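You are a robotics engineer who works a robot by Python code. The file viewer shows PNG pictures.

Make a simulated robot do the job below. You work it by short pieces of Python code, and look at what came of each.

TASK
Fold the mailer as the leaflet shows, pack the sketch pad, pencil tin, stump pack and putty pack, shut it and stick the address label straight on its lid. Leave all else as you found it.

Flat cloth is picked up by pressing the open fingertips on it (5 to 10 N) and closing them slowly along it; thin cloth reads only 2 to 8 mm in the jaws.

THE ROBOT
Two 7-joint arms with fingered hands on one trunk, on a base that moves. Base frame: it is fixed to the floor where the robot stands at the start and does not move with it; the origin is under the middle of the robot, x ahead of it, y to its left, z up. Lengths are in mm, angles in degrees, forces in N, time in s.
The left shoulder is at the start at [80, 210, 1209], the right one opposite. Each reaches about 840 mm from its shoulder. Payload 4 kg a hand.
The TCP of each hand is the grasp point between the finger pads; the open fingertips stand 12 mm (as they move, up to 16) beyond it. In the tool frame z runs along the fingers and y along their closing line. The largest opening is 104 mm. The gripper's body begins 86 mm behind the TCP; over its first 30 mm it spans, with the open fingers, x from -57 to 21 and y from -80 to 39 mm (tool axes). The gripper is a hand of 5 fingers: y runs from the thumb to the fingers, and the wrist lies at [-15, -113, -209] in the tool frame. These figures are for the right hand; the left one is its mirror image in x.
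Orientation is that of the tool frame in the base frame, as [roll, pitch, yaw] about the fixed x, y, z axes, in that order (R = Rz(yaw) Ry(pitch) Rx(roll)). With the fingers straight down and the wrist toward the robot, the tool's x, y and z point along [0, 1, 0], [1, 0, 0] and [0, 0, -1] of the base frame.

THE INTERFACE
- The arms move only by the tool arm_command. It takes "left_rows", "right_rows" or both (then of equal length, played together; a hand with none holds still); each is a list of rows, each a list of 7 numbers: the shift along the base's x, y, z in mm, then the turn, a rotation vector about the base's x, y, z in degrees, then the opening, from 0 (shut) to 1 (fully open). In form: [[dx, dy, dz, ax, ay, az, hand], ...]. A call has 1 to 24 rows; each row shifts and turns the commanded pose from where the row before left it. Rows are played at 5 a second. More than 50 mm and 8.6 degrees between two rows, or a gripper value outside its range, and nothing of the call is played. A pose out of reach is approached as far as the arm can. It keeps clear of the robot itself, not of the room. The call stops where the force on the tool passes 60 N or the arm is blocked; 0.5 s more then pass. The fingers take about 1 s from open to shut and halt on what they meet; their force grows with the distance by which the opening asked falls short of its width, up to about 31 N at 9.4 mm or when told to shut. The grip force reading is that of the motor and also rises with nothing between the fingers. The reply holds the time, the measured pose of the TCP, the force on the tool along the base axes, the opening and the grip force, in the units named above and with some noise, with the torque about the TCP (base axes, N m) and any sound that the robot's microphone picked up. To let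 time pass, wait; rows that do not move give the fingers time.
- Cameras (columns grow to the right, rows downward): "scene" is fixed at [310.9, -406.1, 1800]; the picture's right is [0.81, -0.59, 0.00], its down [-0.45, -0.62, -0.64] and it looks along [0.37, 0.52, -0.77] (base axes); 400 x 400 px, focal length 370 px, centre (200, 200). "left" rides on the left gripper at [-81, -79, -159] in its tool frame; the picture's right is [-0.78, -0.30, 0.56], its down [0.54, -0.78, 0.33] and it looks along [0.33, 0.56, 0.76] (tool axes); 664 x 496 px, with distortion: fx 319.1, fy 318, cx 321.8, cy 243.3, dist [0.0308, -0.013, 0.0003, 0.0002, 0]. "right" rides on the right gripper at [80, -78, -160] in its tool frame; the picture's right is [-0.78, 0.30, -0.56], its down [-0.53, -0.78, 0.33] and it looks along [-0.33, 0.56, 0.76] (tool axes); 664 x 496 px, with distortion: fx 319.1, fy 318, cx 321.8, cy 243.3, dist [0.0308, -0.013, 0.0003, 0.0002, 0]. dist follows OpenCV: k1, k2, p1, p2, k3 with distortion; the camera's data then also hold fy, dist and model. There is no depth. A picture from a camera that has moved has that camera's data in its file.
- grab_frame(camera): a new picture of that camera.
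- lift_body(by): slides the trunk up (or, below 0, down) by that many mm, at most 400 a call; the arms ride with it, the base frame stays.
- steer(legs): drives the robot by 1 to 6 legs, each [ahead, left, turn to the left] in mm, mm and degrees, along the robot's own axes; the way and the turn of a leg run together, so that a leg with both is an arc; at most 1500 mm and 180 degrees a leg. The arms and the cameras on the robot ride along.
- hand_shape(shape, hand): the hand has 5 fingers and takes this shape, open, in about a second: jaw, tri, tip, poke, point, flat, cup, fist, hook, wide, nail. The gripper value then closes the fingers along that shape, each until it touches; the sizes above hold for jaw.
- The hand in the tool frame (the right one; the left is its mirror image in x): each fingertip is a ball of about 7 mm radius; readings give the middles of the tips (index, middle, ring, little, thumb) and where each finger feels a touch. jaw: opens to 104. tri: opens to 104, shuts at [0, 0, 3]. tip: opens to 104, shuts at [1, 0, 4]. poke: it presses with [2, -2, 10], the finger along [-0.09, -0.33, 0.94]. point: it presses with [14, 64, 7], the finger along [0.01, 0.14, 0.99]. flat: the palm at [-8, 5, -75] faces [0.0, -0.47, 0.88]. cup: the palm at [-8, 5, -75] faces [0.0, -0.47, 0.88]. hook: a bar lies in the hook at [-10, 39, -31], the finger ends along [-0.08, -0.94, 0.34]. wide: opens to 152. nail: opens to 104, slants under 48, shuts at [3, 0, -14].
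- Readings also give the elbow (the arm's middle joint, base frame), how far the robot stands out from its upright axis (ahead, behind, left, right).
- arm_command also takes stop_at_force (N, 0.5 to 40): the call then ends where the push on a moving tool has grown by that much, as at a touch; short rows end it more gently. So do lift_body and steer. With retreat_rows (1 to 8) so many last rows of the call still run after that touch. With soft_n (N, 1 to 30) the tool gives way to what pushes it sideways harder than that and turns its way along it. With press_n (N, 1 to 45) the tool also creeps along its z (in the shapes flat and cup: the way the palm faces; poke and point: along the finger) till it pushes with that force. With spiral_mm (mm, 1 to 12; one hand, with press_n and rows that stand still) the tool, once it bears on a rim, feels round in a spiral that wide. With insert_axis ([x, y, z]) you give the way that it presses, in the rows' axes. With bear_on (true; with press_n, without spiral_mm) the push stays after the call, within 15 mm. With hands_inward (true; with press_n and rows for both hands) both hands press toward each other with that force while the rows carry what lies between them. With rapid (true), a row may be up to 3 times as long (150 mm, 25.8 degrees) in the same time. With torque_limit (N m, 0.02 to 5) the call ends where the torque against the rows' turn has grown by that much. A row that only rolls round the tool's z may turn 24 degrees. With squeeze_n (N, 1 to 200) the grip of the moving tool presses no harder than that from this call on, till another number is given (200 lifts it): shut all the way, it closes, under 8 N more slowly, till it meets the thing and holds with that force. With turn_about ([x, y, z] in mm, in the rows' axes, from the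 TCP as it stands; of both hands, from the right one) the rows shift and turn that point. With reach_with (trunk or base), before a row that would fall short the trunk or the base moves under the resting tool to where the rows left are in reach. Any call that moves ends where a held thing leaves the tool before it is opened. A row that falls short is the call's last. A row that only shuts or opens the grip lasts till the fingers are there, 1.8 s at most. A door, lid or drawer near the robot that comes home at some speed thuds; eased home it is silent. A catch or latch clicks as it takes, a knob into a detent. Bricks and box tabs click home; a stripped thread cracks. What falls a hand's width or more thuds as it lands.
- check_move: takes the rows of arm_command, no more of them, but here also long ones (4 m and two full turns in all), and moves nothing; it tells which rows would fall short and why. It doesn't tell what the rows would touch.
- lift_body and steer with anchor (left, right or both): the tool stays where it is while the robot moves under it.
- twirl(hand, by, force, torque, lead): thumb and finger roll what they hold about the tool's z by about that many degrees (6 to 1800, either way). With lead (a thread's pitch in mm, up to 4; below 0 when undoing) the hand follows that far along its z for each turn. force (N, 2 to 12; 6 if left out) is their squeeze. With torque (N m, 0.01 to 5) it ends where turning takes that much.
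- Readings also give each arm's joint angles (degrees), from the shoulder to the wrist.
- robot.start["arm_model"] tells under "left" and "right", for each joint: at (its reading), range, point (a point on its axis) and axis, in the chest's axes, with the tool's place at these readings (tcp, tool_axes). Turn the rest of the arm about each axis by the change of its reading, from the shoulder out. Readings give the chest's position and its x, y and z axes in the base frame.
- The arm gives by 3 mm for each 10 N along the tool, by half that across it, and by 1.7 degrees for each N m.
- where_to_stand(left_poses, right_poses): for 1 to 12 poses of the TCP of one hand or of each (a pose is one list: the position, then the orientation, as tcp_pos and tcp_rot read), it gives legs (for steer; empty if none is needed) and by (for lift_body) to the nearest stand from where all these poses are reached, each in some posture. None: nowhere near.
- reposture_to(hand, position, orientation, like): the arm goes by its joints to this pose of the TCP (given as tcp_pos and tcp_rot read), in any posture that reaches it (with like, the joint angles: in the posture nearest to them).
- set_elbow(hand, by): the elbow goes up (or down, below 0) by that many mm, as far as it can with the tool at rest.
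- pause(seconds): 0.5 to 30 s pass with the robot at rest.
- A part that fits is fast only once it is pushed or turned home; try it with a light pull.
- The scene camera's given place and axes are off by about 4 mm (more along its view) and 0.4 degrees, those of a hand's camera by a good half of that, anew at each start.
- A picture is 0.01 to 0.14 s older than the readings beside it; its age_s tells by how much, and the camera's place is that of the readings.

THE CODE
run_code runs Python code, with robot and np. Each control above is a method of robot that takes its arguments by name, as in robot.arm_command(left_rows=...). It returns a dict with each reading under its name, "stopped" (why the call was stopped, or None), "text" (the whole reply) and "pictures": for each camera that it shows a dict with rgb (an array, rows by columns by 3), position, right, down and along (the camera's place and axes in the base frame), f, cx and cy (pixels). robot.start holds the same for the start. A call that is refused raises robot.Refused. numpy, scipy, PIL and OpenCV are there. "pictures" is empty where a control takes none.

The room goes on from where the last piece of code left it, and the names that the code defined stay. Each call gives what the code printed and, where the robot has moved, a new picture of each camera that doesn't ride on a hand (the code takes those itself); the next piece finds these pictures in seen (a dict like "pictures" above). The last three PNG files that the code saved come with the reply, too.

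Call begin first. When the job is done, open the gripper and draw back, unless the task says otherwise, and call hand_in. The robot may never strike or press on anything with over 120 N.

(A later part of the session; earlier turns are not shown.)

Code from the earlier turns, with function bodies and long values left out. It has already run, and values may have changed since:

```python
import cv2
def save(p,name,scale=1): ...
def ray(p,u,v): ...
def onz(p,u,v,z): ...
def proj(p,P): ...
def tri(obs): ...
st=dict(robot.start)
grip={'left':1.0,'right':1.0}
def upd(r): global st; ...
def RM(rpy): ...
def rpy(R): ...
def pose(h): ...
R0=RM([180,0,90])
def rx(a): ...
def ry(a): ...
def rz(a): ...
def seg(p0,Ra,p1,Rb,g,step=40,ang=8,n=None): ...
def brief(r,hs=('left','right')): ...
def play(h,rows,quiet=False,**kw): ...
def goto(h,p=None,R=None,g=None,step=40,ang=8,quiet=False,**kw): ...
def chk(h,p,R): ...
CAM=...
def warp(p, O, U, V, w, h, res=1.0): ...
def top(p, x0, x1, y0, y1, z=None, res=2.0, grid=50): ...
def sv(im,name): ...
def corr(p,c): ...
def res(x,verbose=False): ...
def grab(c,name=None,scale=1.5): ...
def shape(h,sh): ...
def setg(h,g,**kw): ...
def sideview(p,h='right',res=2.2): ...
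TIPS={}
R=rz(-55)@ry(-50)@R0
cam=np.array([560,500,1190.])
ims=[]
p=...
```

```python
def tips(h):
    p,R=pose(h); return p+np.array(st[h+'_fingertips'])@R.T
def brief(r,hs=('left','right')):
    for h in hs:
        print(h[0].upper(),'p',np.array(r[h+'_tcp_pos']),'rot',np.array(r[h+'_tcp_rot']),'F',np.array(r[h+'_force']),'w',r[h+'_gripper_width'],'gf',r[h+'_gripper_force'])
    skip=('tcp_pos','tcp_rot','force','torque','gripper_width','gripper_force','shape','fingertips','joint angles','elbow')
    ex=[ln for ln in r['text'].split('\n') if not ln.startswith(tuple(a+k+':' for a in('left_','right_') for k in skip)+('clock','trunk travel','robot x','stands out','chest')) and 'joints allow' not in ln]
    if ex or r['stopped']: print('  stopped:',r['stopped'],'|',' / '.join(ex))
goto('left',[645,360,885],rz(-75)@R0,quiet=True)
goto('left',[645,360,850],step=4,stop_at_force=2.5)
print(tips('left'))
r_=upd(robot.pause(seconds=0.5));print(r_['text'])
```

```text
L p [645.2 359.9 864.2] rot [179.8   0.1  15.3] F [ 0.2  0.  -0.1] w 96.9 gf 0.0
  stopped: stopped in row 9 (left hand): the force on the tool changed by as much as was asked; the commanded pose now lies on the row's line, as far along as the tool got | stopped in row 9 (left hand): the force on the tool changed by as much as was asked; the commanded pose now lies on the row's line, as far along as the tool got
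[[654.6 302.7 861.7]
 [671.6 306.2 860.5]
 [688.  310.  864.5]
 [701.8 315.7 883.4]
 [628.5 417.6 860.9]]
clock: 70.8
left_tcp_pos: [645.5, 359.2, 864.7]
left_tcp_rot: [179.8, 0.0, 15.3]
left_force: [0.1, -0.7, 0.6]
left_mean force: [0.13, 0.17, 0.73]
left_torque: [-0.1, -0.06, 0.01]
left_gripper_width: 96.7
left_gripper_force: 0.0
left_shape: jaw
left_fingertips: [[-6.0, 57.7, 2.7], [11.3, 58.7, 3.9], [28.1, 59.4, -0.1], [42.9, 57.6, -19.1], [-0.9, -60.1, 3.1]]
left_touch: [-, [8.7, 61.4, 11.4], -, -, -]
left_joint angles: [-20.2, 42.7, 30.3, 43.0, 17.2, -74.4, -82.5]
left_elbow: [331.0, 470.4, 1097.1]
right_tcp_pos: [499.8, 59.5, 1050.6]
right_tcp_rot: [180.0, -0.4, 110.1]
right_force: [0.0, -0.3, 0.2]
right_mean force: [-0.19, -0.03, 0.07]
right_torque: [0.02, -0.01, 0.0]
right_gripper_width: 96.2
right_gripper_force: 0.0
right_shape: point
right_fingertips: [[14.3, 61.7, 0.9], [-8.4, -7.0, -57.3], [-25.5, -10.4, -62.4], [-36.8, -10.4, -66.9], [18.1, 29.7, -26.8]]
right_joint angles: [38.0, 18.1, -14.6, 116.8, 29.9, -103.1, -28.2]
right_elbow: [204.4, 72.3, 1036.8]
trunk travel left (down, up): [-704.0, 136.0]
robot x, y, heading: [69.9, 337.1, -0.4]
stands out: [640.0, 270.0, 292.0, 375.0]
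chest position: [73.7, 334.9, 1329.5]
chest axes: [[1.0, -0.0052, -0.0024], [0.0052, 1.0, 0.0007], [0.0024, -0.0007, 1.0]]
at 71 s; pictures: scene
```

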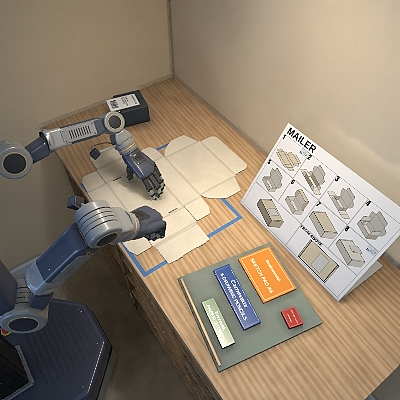

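```python
def brief(r,hs=('left','right')):
    for h in hs:
        print(h[0].upper(),'p',np.array(r[h+'_tcp_pos']),'rot',np.array(r[h+'_tcp_rot']),'F',np.array(r[h+'_force']),'w',r[h+'_gripper_width'],'gf',r[h+'_gripper_force'])
    skip=('tcp_pos','tcp_rot','force','torque','gripper_width','gripper_force','shape','fingertips','joint angles','elbow')
    ex=[ln for ln in r['text'].split('\n') if not ln.startswith(tuple(a+k+':' for a in('left_','right_') for k in skip)+('clock','trunk travel','robot x','stands out','chest')) and 'joints allow' not in ln]
    if ex: print('   ',' / '.join(e[:170] for e in ex))
Z=lambda g,n=1:[[0,0,0,0,0,0,g]]*n
play('left',Z(1,5),press_n=6)
play('left',[[-3,0,0,0,0,0,1]]*10+Z(1,2),press_n=6,bear_on=True)
pl=grab('left','l.png');pr=grab('right','r.png')
sv(top(pl,420,1000,50,650,z=853,res=1.6),'a.png')
```

```text
L p [646.  359.2 864. ] rot [179.3  -0.3  14.8] F [-0.7  1.3  6.4] w 97.2 gf 0.1
    left_mean force: [-0.19, 0.05, 4.48] / left_touch: [-, [9.1, 62.3, 11.0], -, -, -] / right_mean force: [-0.04, 0.0, 0.0]
L p [618.8 359.1 864.5] rot [179.1  -0.4  15.1] F [2.3 0.2 5.8] w 97.3 gf 0.0
    left_mean force: [2.45, -0.09, 6.09] / left_still pressing with: 6 / left_touch: [-, [7.3, 61.1, 11.6], -, -, -] / right_mean force: [0.26, 0.15, -0.14]
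at 78 s; pictures: scene, l.png, r.png, a.png
```

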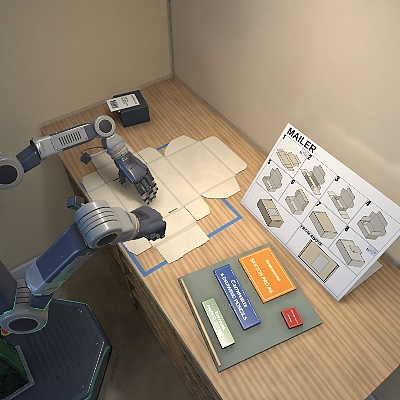

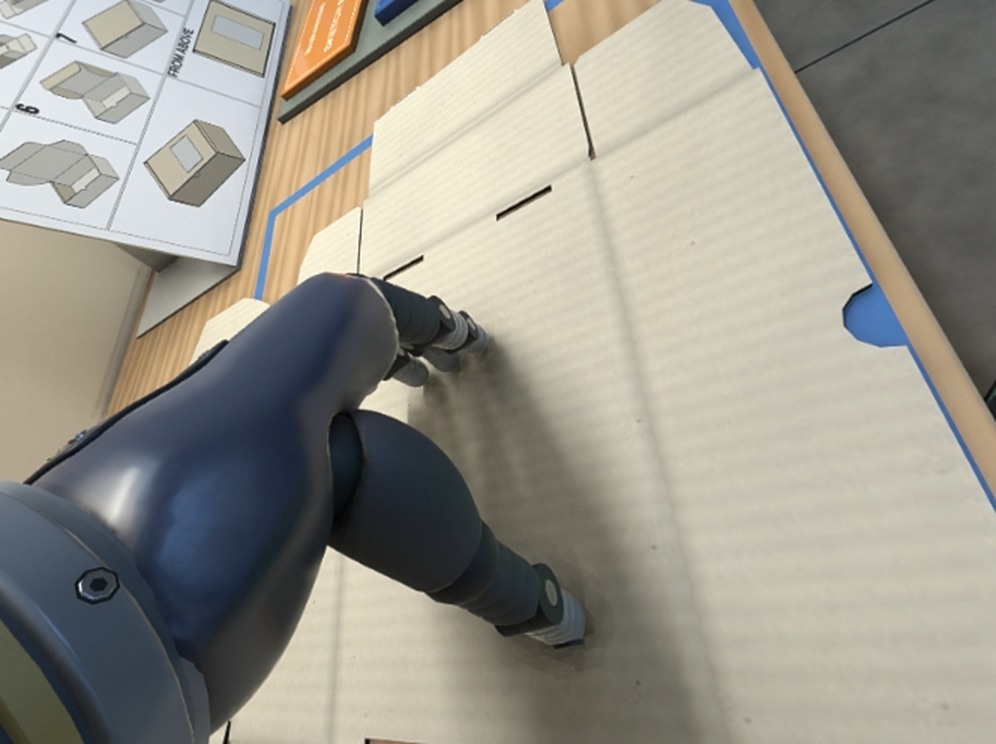

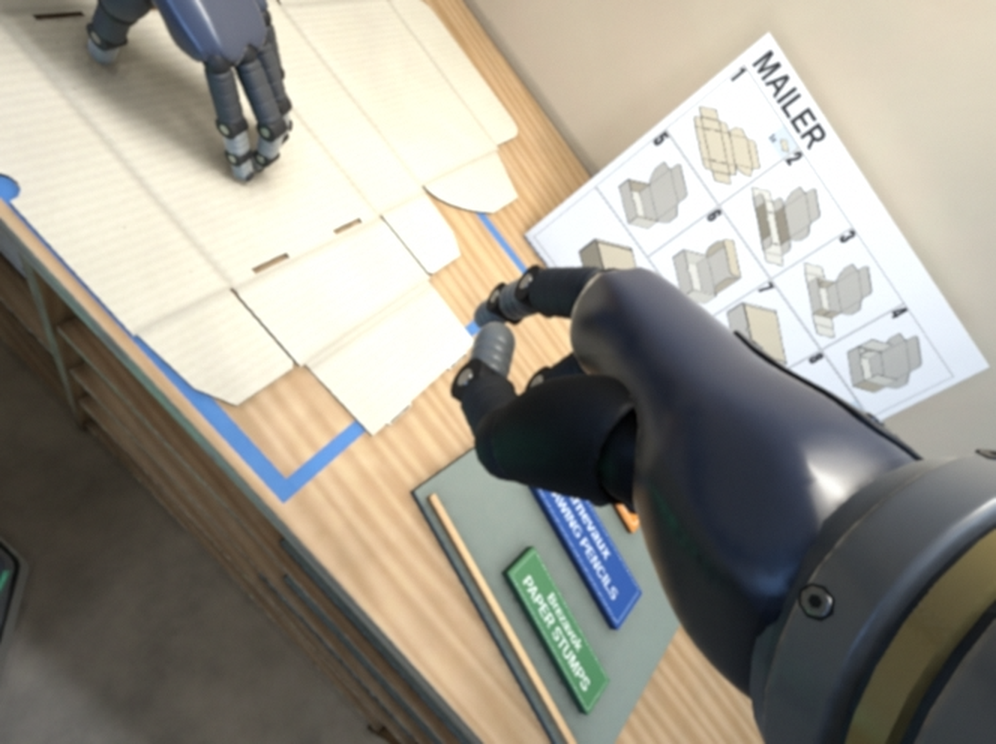

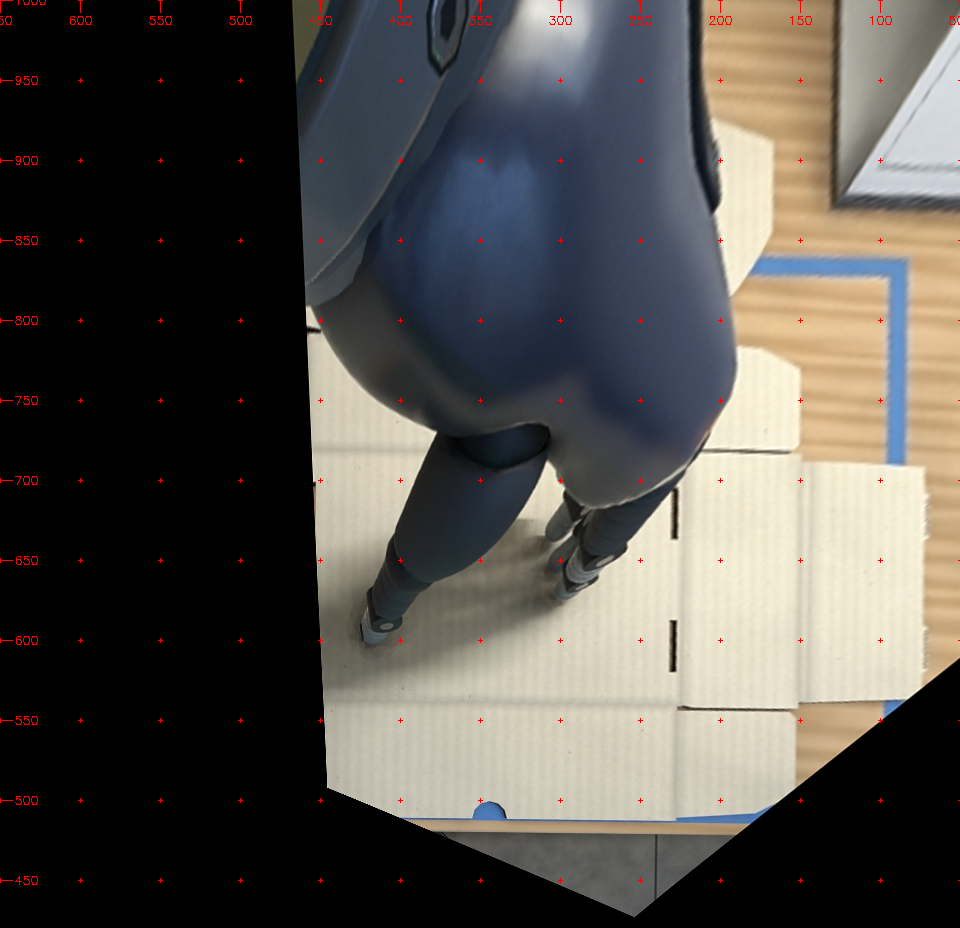

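```python
goto('left',pose('left')[0]+[0,0,15],quiet=True)
RL=rx(-1.0)@rz(-90)@R0
goto('left',[650,385,875],RL,quiet=True)
goto('left',[650,385,867],RL,quiet=True)
play('left',Z(1,8),press_n=12,bear_on=True)
shape('right','nail');setg('right',0.44)
RR=ry(-8)@R0
goto('right',[520,255,900],RR)
print(tips('right'))
goto('right',[520,255,845],step=4,stop_at_force=2)
print(tips('right'))
pl=grab('left','l.png');pr=grab('right','r.png')
```

```text
L p [650.4 384.2 863.1] rot [178.1  -0.2  -0.5] F [-4.1  3.  12.6] w 97.2 gf 0.0
    left_mean force: [-2.01, 1.58, 9.38] / left_still pressing with: 12 / left_touch: [-, [8.3, 62.3, 10.6], -, -, [-0.2, -60.3, 7.2]] / right_mean force: [-0.12, 0.09, -0.17]
R p [521.8 255.9 902.6] rot [171.7   0.2  89.9] F [ 0.3 -0.8  0.5] w 45.7 gf 0.1
    left_still pressing with: 12 / left_touch: [-, [9.1, 61.9, 10.9], -, -, [-3.0, -63.1, 7.7]]
[[549.  257.4 920.2]
 [511.4 246.2 948.3]
 [506.3 232.9 956.6]
 [503.6 219.9 963.5]
 [489.3 257.2 912.7]]
R p [521.2 253.8 850.8] rot [171.7   0.2  89.9] F [ 0.2 -0.3  1.1] w 45.7 gf 0.0
    left_still pressing with: 12 / left_touch: [-, [8.5, 62.6, 12.6], -, -, [-2.8, -62.9, 7.3]] / right_touch: [-, -, -, -, [-2.8, -32.5, -7.1]] / stopped in row 15 (right hand): the force on the tool changed by as much as was asked; the commanded pose now lies on the row's line, as far along as the tool got
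[[548.4 255.3 868.4]
 [510.8 244.1 896.5]
 [505.7 230.8 904.8]
 [503.  217.8 911.7]
 [488.7 255.1 860.9]]
at 95 s; pictures: scene, l.png, r.png
```

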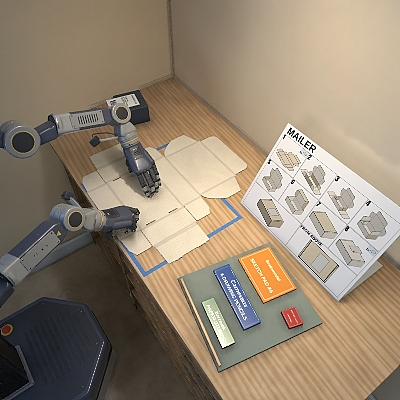

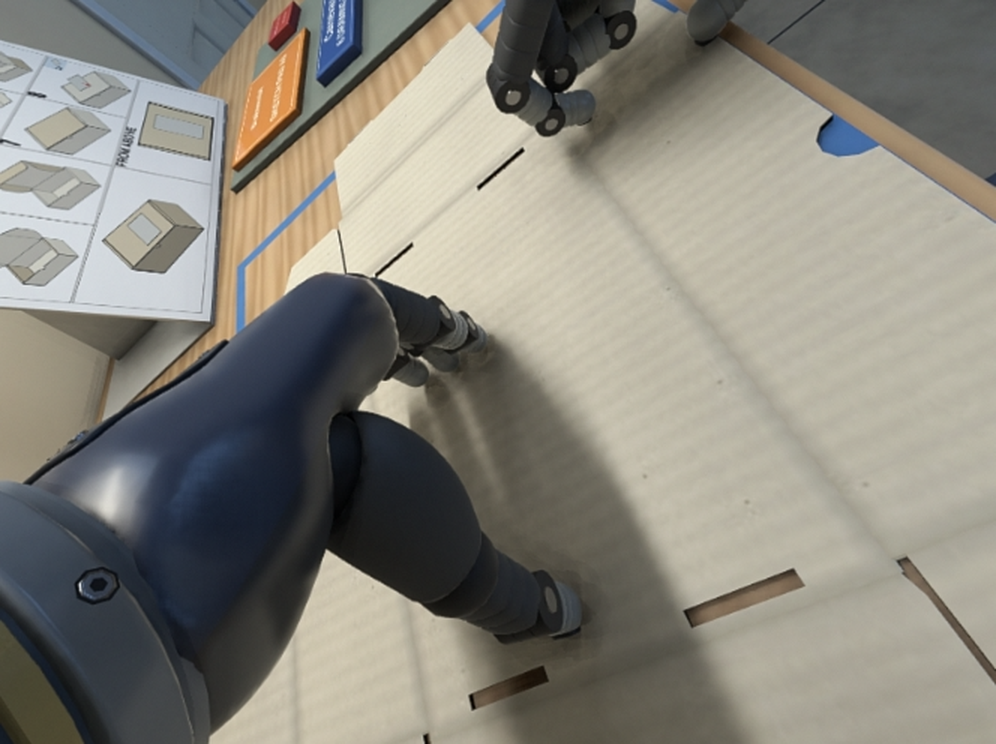

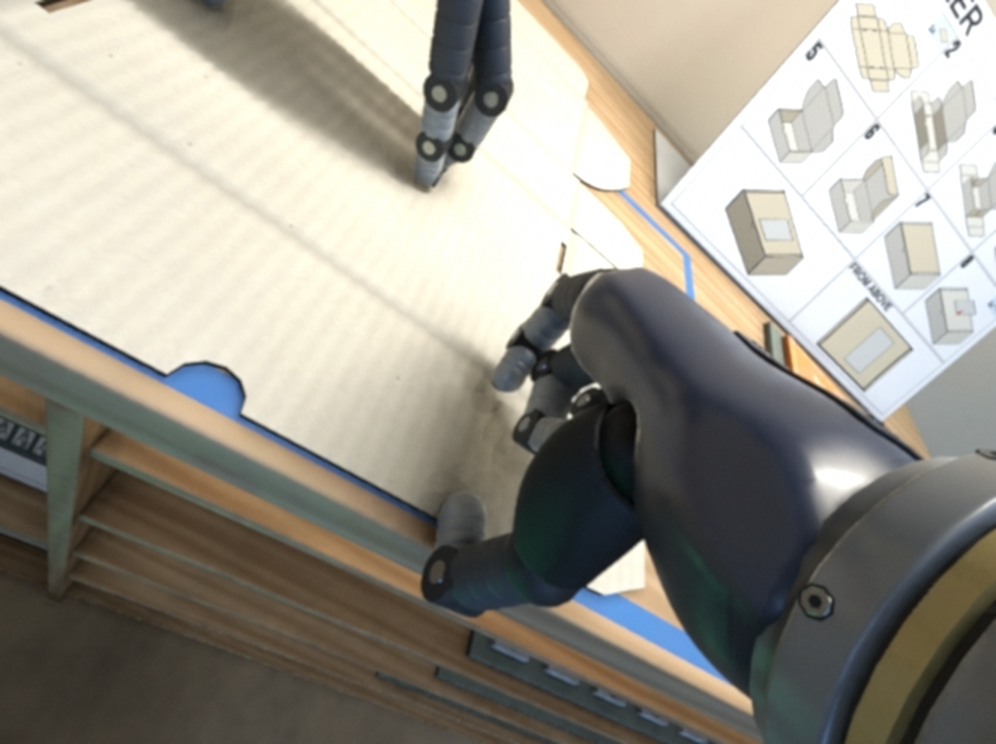

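```python
def touchpts(h):
    t=st.get(h+'_touch'); p,R=pose(h); out=[]
    if t is None: return None
    for i,q in enumerate(t):
        if q is not None and not isinstance(q,str) and len(q)==3: out.append((i,np.round(p+R@np.array(q,float),1).tolist()))
    return out
def upd(r):
    global st
    for h in('left','right'):
        if h+'_tcp_pos' in r: st.pop(h+'_touch',None)
    st.update({k:v for k,v in r.items() if k!='pictures'}); return r
print(st['right_touch'])
play('right',[[0,0,4,0,0,0,.44],[-9,0,0,0,0,0,.44]],quiet=True)
play('right',[[0,0,-2,0,0,0,.44]]*5,stop_at_force=1.5)
print(tips('right')[4],touchpts('right'))
```

```text
[None, None, None, None, [-2.8, -32.5, -7.1]]
R p [511.  254.4 848.6] rot [171.7   0.3  90. ] F [ 0.5 -0.1  0.4] w 46.1 gf 0.2
    left_still pressing with: 12 / left_touch: [-, [9.8, 62.1, 10.9], -, -, [-3.2, -63.8, 7.9]] / right_touch: [-, -, -, -, [-2.9, -34.4, -7.0]] / stopped in row 5 (right hand): the force on the tool changed by as much as was asked; the commanded pose now lies on the row's line, as far along as the tool got
[478.4 255.3 858. ] [(4, [475.9, 251.5, 850.6])]
at 99 s; pictures: scene
```

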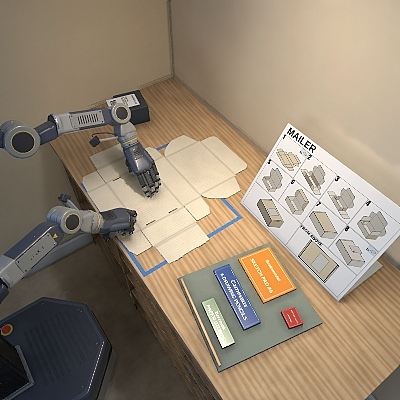

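```python
def crop(p,P,half=60,scale=5):
    u,v=proj(p,P)[0]; u=int(np.clip(u,half,p['rgb'].shape[1]-half)); v=int(np.clip(v,half,p['rgb'].shape[0]-half))
    return cv2.resize(np.ascontiguousarray(p['rgb'][v-half:v+half,u-half:u+half]),None,fx=scale,fy=scale,interpolation=cv2.INTER_CUBIC)
play('right',Z(.44,3),press_n=2.5)
for i in range(3):
    play('right',[[2,0,0,0,0,0,.44]]*2,press_n=2.5)
    print(tips('right')[4],touchpts('right'))
pl=grab('left');pr=grab('right')
sv(np.hstack([crop(pl,tips('right')[4]),crop(pr,tips('right')[4])]),'a.png')
```

```text
R p [511.  254.3 848.3] rot [171.8   0.3  90. ] F [-0.7  0.1  3.5] w 45.8 gf 0.0
    left_mean force: [-2.26, 0.91, 12.67] / left_still pressing with: 12 / left_touch: [-, [9.4, 62.0, 10.5], -, -, [-5.1, -64.3, 7.5]] / right_mean force: [-0.8, -0.34, 2.77] / right_touch: [-, -, -, -, [-3.1, -33.8, -6.7]]
R p [513.8 254.2 848. ] rot [172.2   0.1  89.9] F [-4.  -1.4  3.3] w 46.8 gf 0.1
    left_still pressing with: 12 / left_touch: [-, [8.6, 61.4, 12.1], -, -, [-2.2, -63.2, 7.6]] / right_touch: [-, -, -, -, [-2.2, -30.1, -7.5]]
[479.5 255.4 857.9] [(4, [483.0, 252.1, 851.3])]
R p [516.2 254.  847.9] rot [172.1   0.1  89.9] F [-4.2 -0.5  1.9] w 46.2 gf 0.1
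    left_still pressing with: 12 / left_touch: [-, [7.3, 61.9, 11.8], -, -, [-3.8, -62.5, 7.8]] / right_touch: [-, -, -, -, [-1.7, -27.9, -6.3]]
[483.6 255.5 858.1] [(4, [487.7, 252.4, 850.3])]
R p [520.4 253.  847. ] rot [172.1   0.1  89.9] F [-5.6 -1.1  1.8] w 45.7 gf 0.0
    left_still pressing with: 12 / left_touch: [-, [8.4, 61.3, 11.6], -, -, [-3.7, -62.5, 7.8]] / right_touch: [-, -, -, -, [-3.7, -27.7, -6.8]]
[488.8 253.6 857.7] [(4, [492.0, 249.4, 849.9])]
at 106 s; pictures: scene, a.png
```

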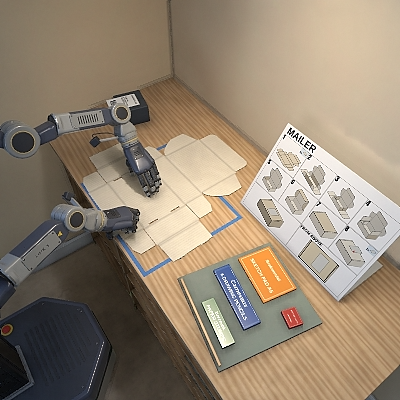

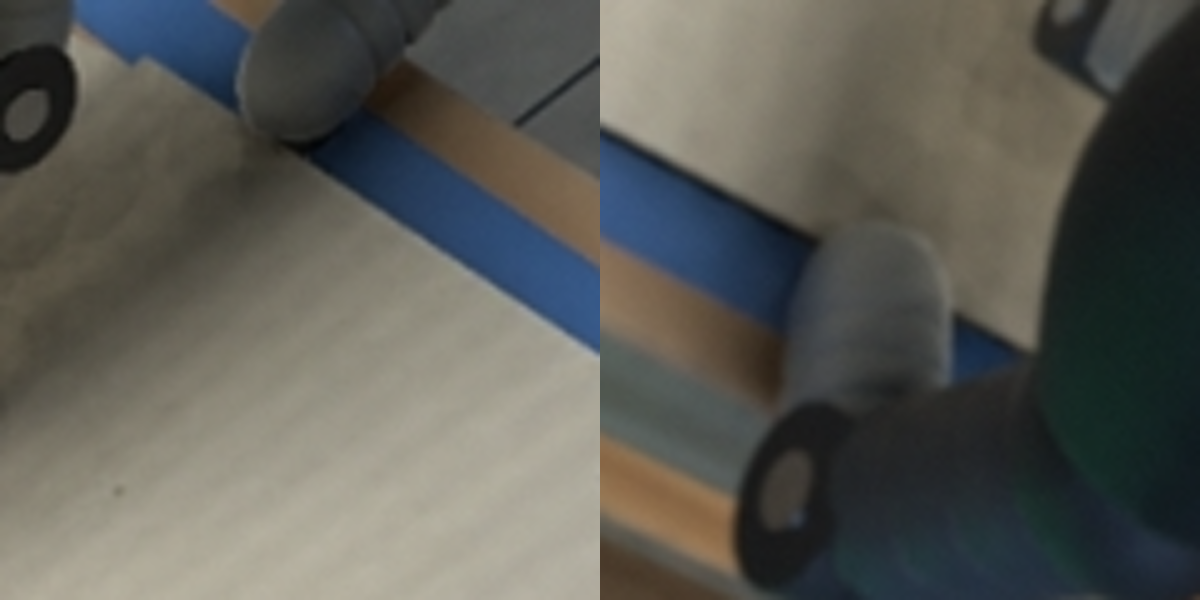

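```python
play('right',[[0,0,1.5,0,0,0,.44]]*8,press_n=3,insert_axis=[1,0,0])
print(tips('right')[4],touchpts('right'))
pl=grab('left','l.png');pr=grab('right','r.png')
sv(np.hstack([crop(pl,tips('right')[4]),crop(pr,tips('right')[4])]),'a.png')
```

```text
R p [524.3 253.7 860.3] rot [171.9   0.2  89.9] F [-0.7  0.1  0.3] w 45.6 gf 0.0
    left_still pressing with: 12 / left_touch: [-, [8.0, 62.4, 11.3], -, -, [-4.3, -63.1, 7.2]]
[491.4 254.8 870.9] None
at 111 s; pictures: scene, l.png, r.png, a.png
```

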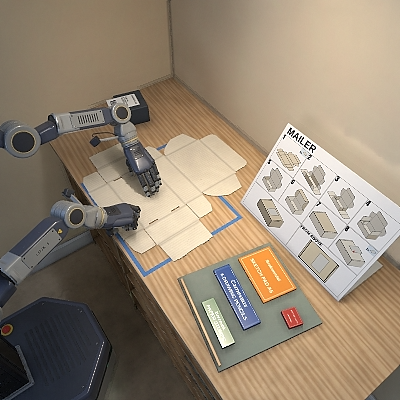

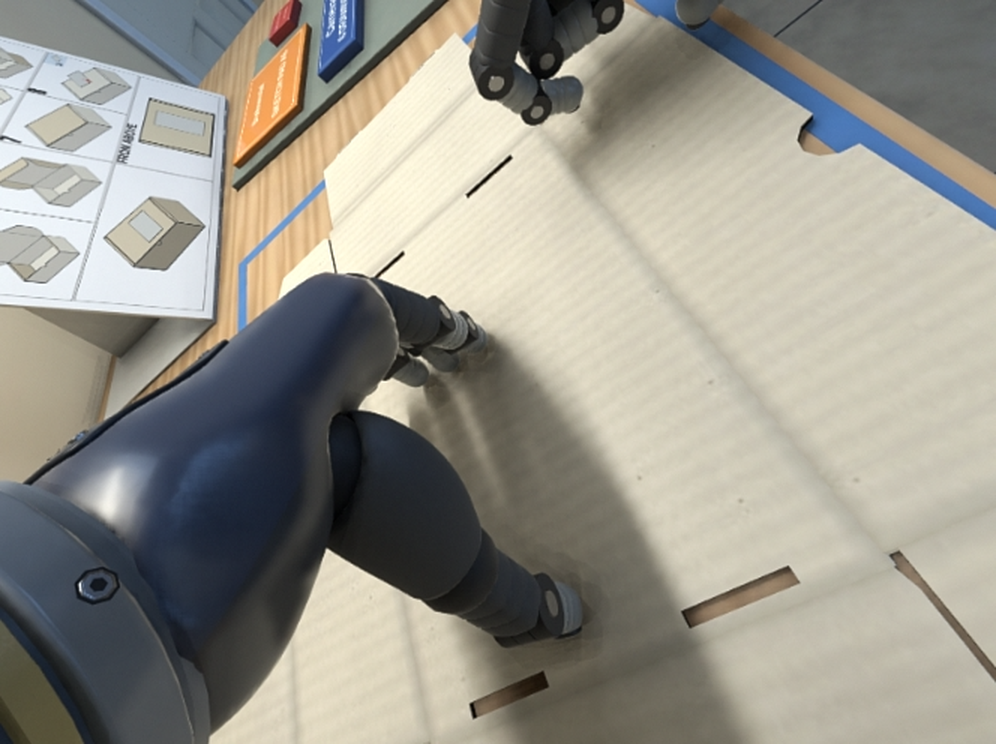

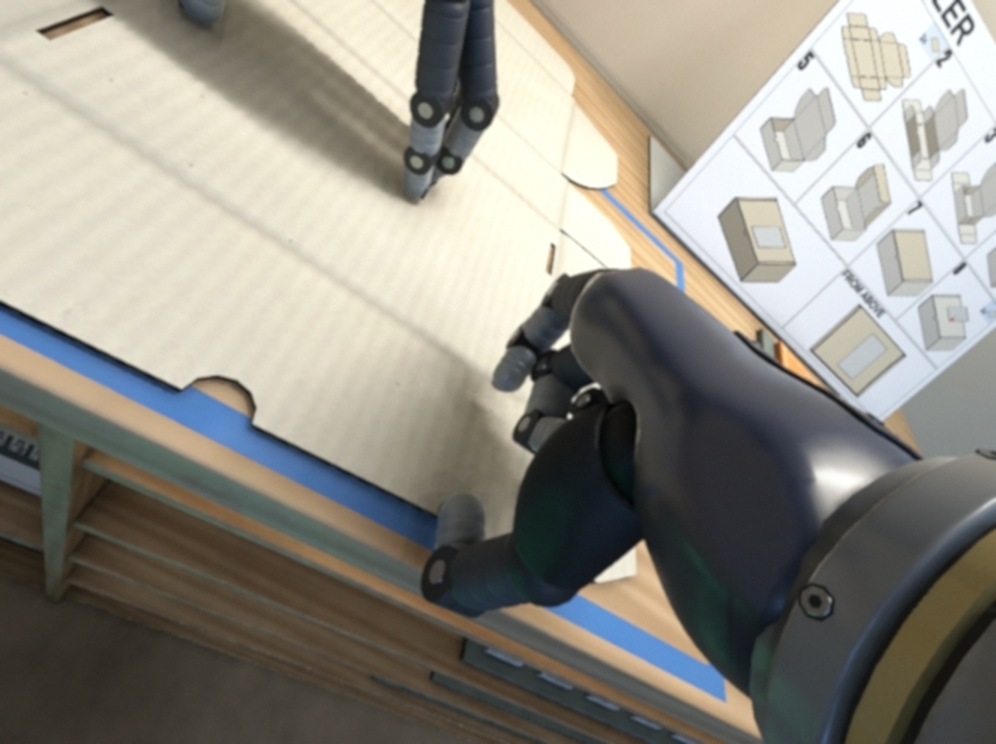

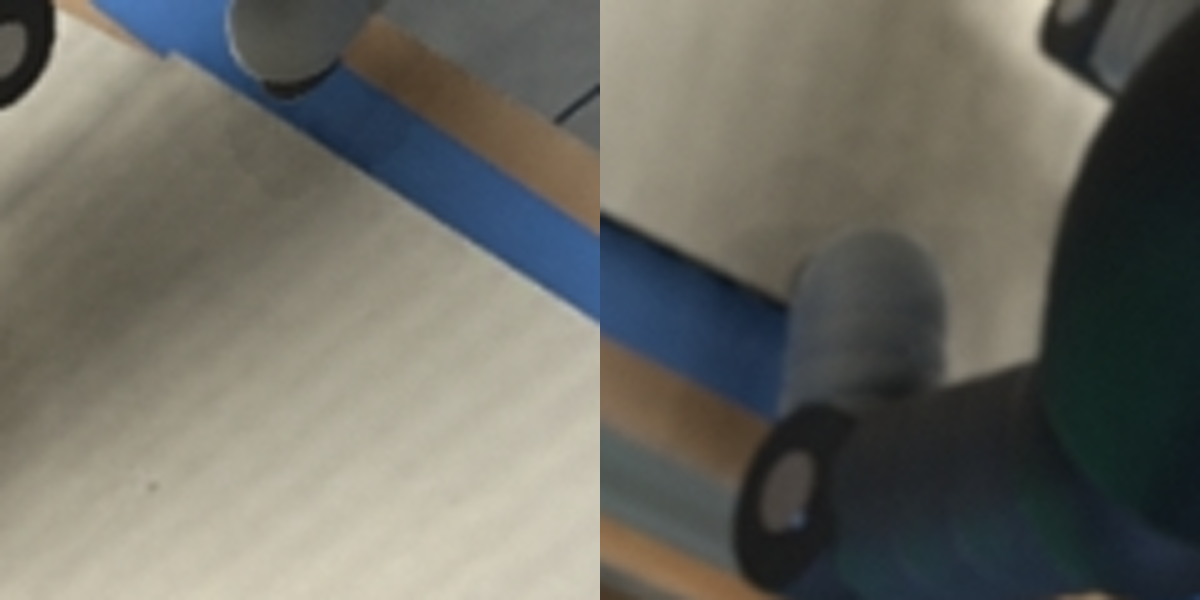

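```python
goto('right',pose('right')[0]+[0,0,30],quiet=True)
pl=grab('left')
def planeview(p,C,U,V,half=25,res=12):
    im=warp(p,np.array(C)-half*np.array(U)-half*np.array(V),U,V,2*half,2*half,res).copy()
    for a in range(-20,21,5):
        for b in range(-20,21,5):
            cv2.drawMarker(im,(int((a+half)*res),int((b+half)*res)),(255,0,0) if a or b else (0,255,0),cv2.MARKER_CROSS,5,1)
    return im
# bring the right fingertips near the left camera's open field, seen from the side
print(pl['position'],pl['along'],pl['right'],pl['down'])
for P in ([600,330,930],[600,340,950],[580,340,930]): print(P,proj(pl,P))
goto('left',pose('left')[0]+[0,0,20],quiet=True)
goto('left',[680,470,1000],rz(-80)@ry(-35)@R0,quiet=True)
pl=grab('left');print(pl['position'],pl['along'],pl['right'],pl['down'])
o,d=ray(pl,500,150);print(o+d*130,d)
```

```text
[ 574.7  461.6 1020.2] [ 0.3 -0.6 -0.7] [-0.8  0.3 -0.6] [ 0.5  0.8 -0.3]
[600, 330, 930] [[310.  125.2]]
[600, 340, 950] [[287.2 108.2]]
[580, 340, 930] [[351.1 107.1]]
[ 578.1  607.  1088. ] [ 0.5 -0.8 -0.3] [-0.8 -0.2 -0.6] [ 0.4  0.5 -0.7]
[ 571.7  486.9 1038.8] [-0.  -0.9 -0.4]
at 116 s; pictures: scene
```

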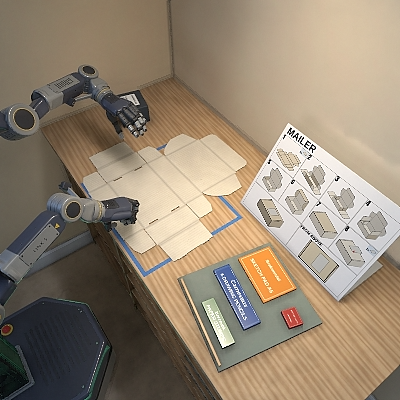

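```python
goto('right',[540,330,1060],R0,quiet=True)
goto('right',[550,470,1055],R0)
ims=[]
for g in (0.44,0.2):
    setg('right',g);robot.pause(seconds=0.5)
    pl=grab('left');T=tips('right');print(st['right_fingertips'])
    ims.append(np.hstack([planeview(pl,T[4],[1,0,0],[0,0,-1]),planeview(pl,T[0],[1,0,0],[0,0,-1])]))
save(pl,'l.png',2);sv(np.vstack(ims),'a.png')
```

```text
R p [ 548.6  468.1 1053.8] rot [180.   -0.1  90. ] F [-0.6  0.2  1. ] w 45.6 gf 0.1
[[1.5, 29.5, -13.5], [-9.9, -3.7, -46.7], [-23.2, -7.5, -55.6], [-36.2, -9.2, -62.8], [1.0, -31.1, -15.1]]
[[3.4, 16.7, -13.9], [-9.9, -3.7, -46.7], [-24.1, -6.7, -54.7], [-36.4, -8.2, -62.2], [1.4, -18.1, -15.9]]
at 125 s; pictures: scene, l.png, a.png
```

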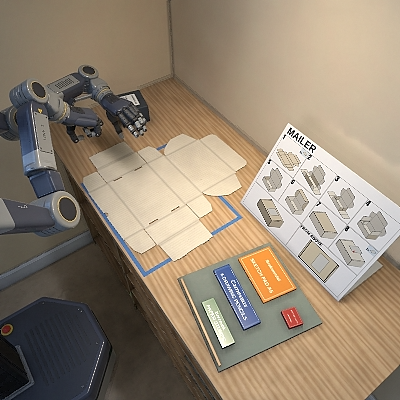

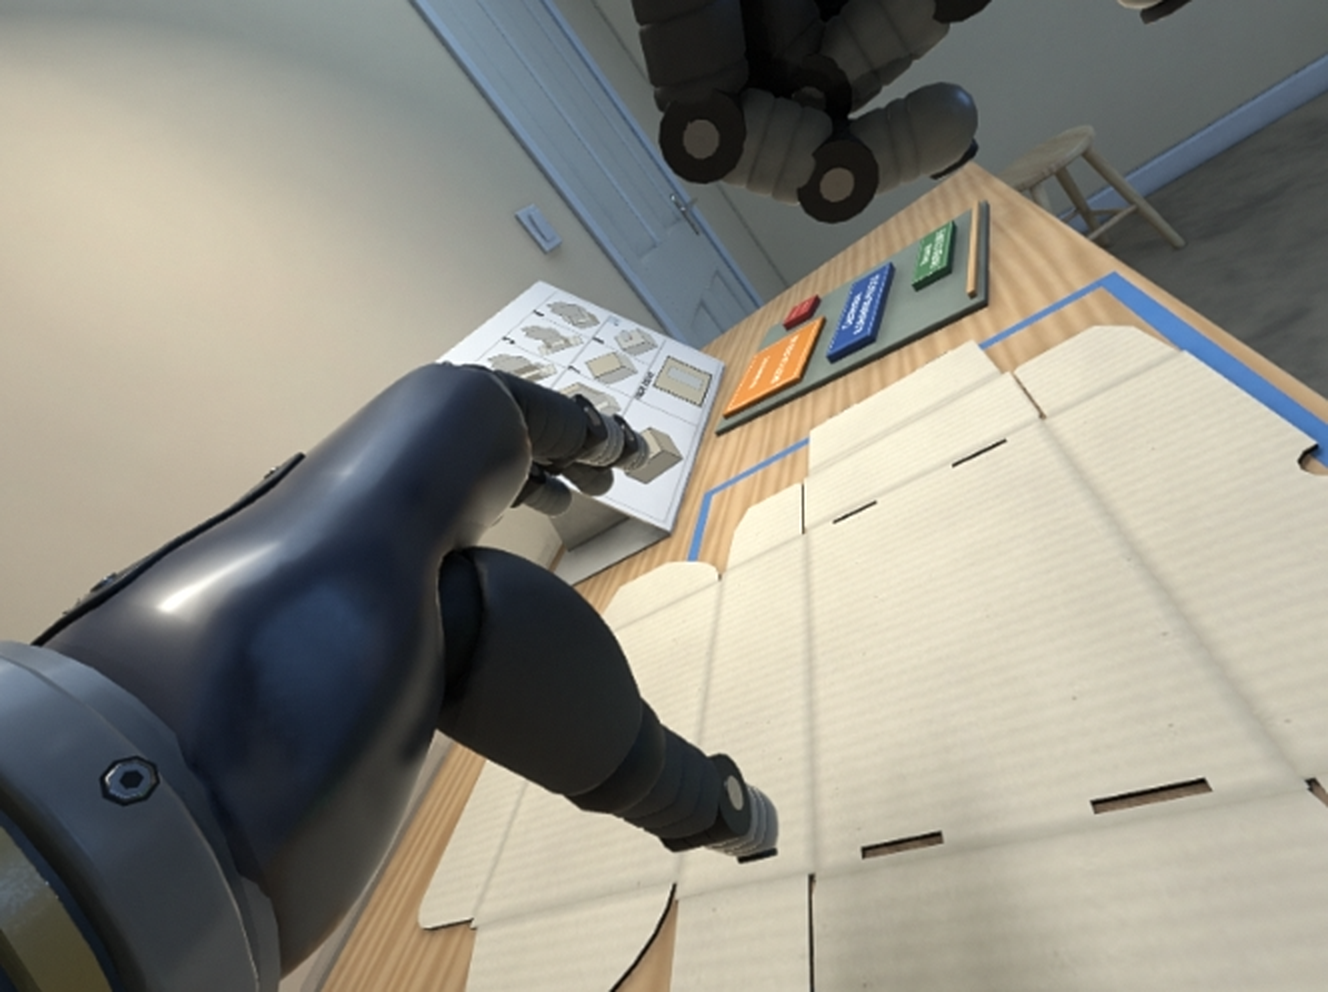

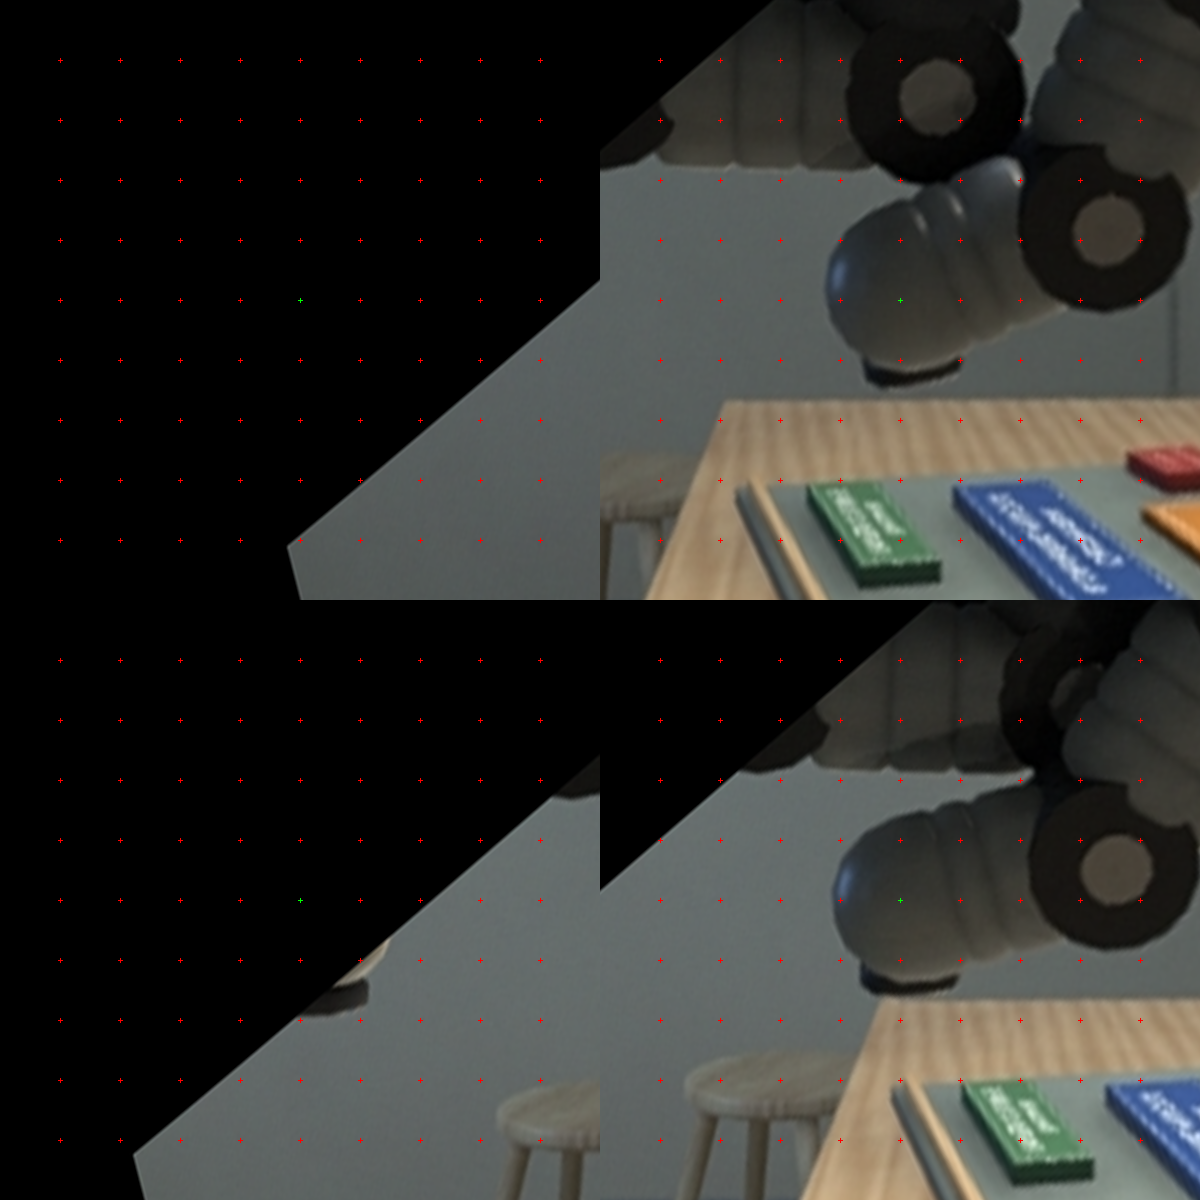

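```python
goto('right',[520,200,1030],R0,quiet=True)
shape('right','point')
TP={'right':np.array([13.8,61.,1.5]),'left':np.array([-13.8,61.,1.5])}
def gotip(h,P,R=None,off=None,**kw):
    if R is None: R=pose(h)[1]
    if off is None: off=TP[h]
    return goto(h,np.array(P,float)-R@off,R,**kw)
RR=rz(20)@ry(-10)@R0
gotip('right',[520,110,900],RR)
print(st['right_fingertips'])
gotip('right',[520,110,866],RR,quiet=True)
gotip('right',[520,110,850],RR,step=3,stop_at_force=1.5);print(tips('right')[0],touchpts('right'))
play('right',Z(1,4),press_n=3,insert_axis=[0,0,-1])
for i in range(2):
    play('right',[[0,-2,0,0,0,0,1]]*4+Z(1,3),press_n=3,insert_axis=[0,0,-1])
print(st['right_mean force'])
goto('right',pose('right')[0]+[0,0,20],quiet=True)
```

```text
R p [464.3  76.6 889.5] rot [170.2   0.2 109.9] F [ 0.1 -0.4 -0.2] w 95.7 gf 0.1
[[14.4, 63.8, -0.1], [-8.1, -6.7, -57.7], [-25.3, -10.2, -63.0], [-36.8, -9.8, -67.3], [17.2, 30.6, -26.7]]
R p [471.1  78.1 844. ] rot [169.7   0.  109.8] F [-0.6  0.7  1.2] w 0.1 gf 0.0
    right_touch: [[14.2, 61.5, 6.8], -, -, -, -] / stopped in row 6 (right hand): the force on the tool changed by as much as was asked; the commanded pose now lies on the row's line, as far along as the tool got
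[525.3 112.9 855.5] [(0, [524.4, 112.4, 848.3])]
R p [471.8  77.5 844.1] rot [169.6   0.  109.7] F [ 0.4 -0.2  2.6] w 0.1 gf 0.0
    left_mean force: [-0.03, -0.05, 0.22] / right_mean force: [0.2, 0.14, 2.06] / right_touch: [[14.6, 62.1, 5.7], -, -, -, -]
R p [472.3  70.2 843.2] rot [169.5  -0.2 110.1] F [0.3 0.5 2.6] w 0.1 gf 0.1
    left_mean force: [0.16, -0.17, -0.11] / right_mean force: [-0.56, 1.38, 3.66] / right_touch: [[12.7, 61.6, 4.7], -, -, -, -]
R p [470.8  62.7 843.9] rot [169.7  -0.2 110.1] F [-0.7  1.5  3.4] w 96.0 gf 0.1
    left_mean force: [-0.16, -0.08, 0.01] / right_mean force: [0.67, 0.98, 2.73] / right_touch: [[12.6, 61.1, 5.1], -, -, -, -]
[0.67, 0.98, 2.73]
at 141 s; pictures: scene
```

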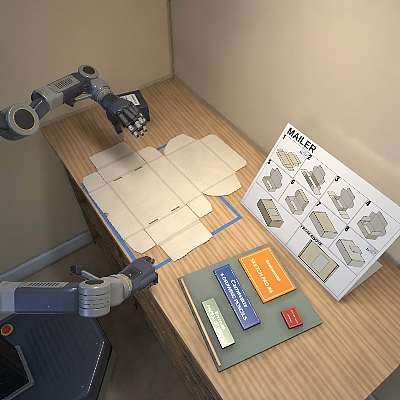

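```python
ZT=849.3;ZB=852.3
def settle(t=0.5): return upd(robot.pause(seconds=t))
def goto(h,p=None,R=None,g=None,step=40,ang=8,quiet=False,fix=False,**kw):
    settle()
    p0,Ra=pose(h)
    if p is None:p=p0
    if R is None:R=Ra
    if g is None:g=grip[h]
    return play(h,seg(p0,Ra,p,R,g,step,ang),quiet=quiet,**kw)
goto('right',[480,60,980],rz(30)@R0,quiet=True)
goto('left',[620,500,1030],rz(-60)@R0,quiet=True)
shape('left','point')
pl=grab('left','l.png')
sv(top(pl,420,1000,50,650,z=ZB,res=2),'a.png')
```

```text
at 149 s; pictures: scene, l.png, a.png
```

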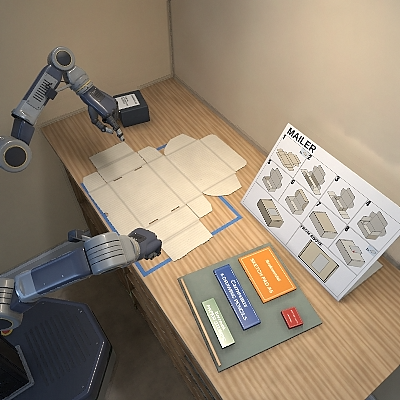

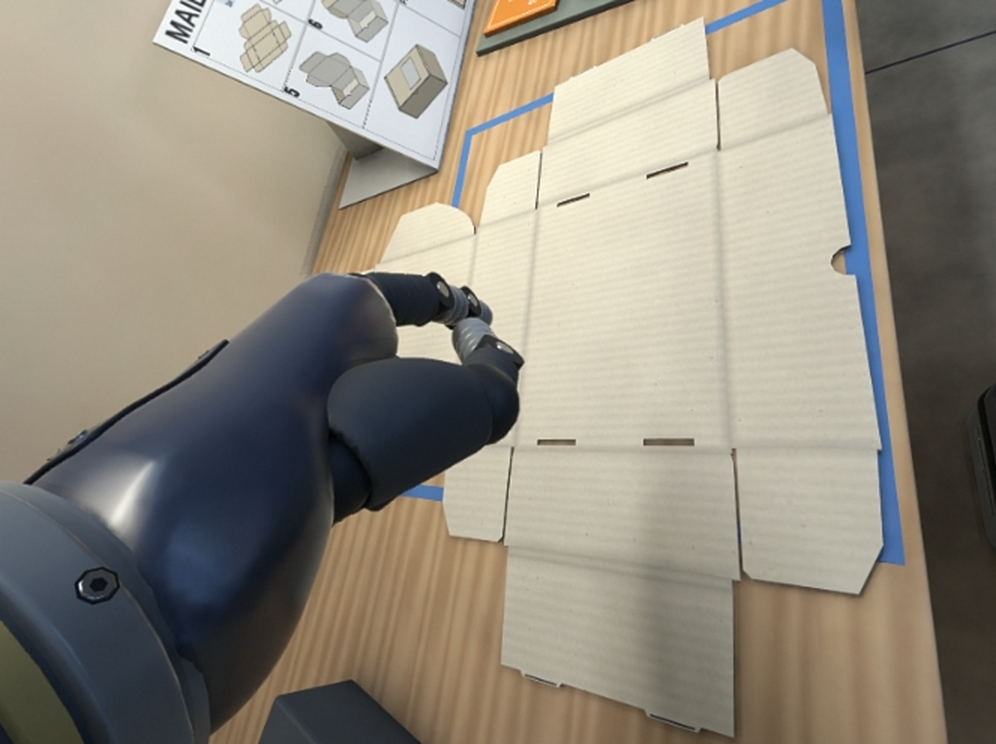

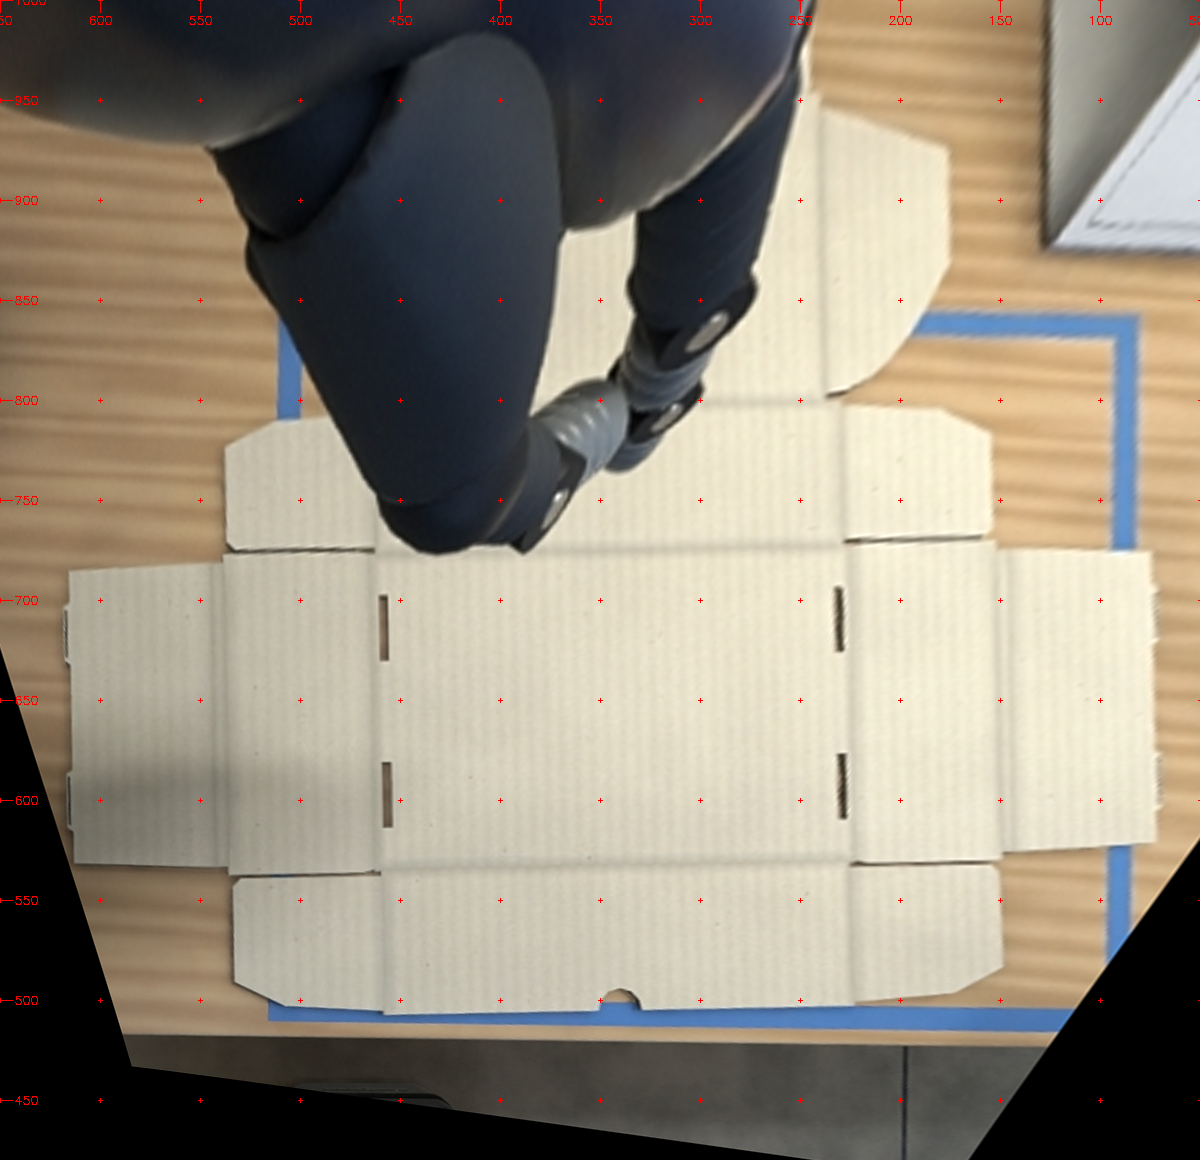

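```python
RL=rz(-55)@ry(-15)@R0
gotip('left',[640,343,880],RL,quiet=True)
gotip('left',[640,343,850],RL,step=3,stop_at_force=1.5);print(tips('left')[0],touchpts('left'))
play('left',Z(1,3),press_n=4,insert_axis=[0,0,-1],quiet=True)
play('left',[[-3,0,0,0,0,0,1]]*15,press_n=4,insert_axis=[0,0,-1],bear_on=True)
pl=grab('left','l.png')
sv(top(pl,400,900,50,650,z=ZB,res=1.6),'a.png')
```

```text
L p [619.2 400.2 842.6] rot [164.9   0.1  35.1] F [-0.2  0.9  0.1] w 0.1 gf 0.1
    left_touch: [[-13.8, 60.7, 7.0], -, -, -, -] / stopped in row 10 (left hand): the force on the tool changed by as much as was asked; the commanded pose now lies on the row's line, as far along as the tool got
[642.7 342.7 859.2] [(0, [642.7, 342.8, 851.7])]
L p [575.8 398.3 840.4] rot [164.4   0.2  35.4] F [1.4 0.7 4.1] w 0.0 gf 0.1
    left_still pressing with: 4 / left_touch: [[-13.3, 61.2, 4.9], -, -, -, -]
at 158 s; pictures: scene, l.png, a.png
```

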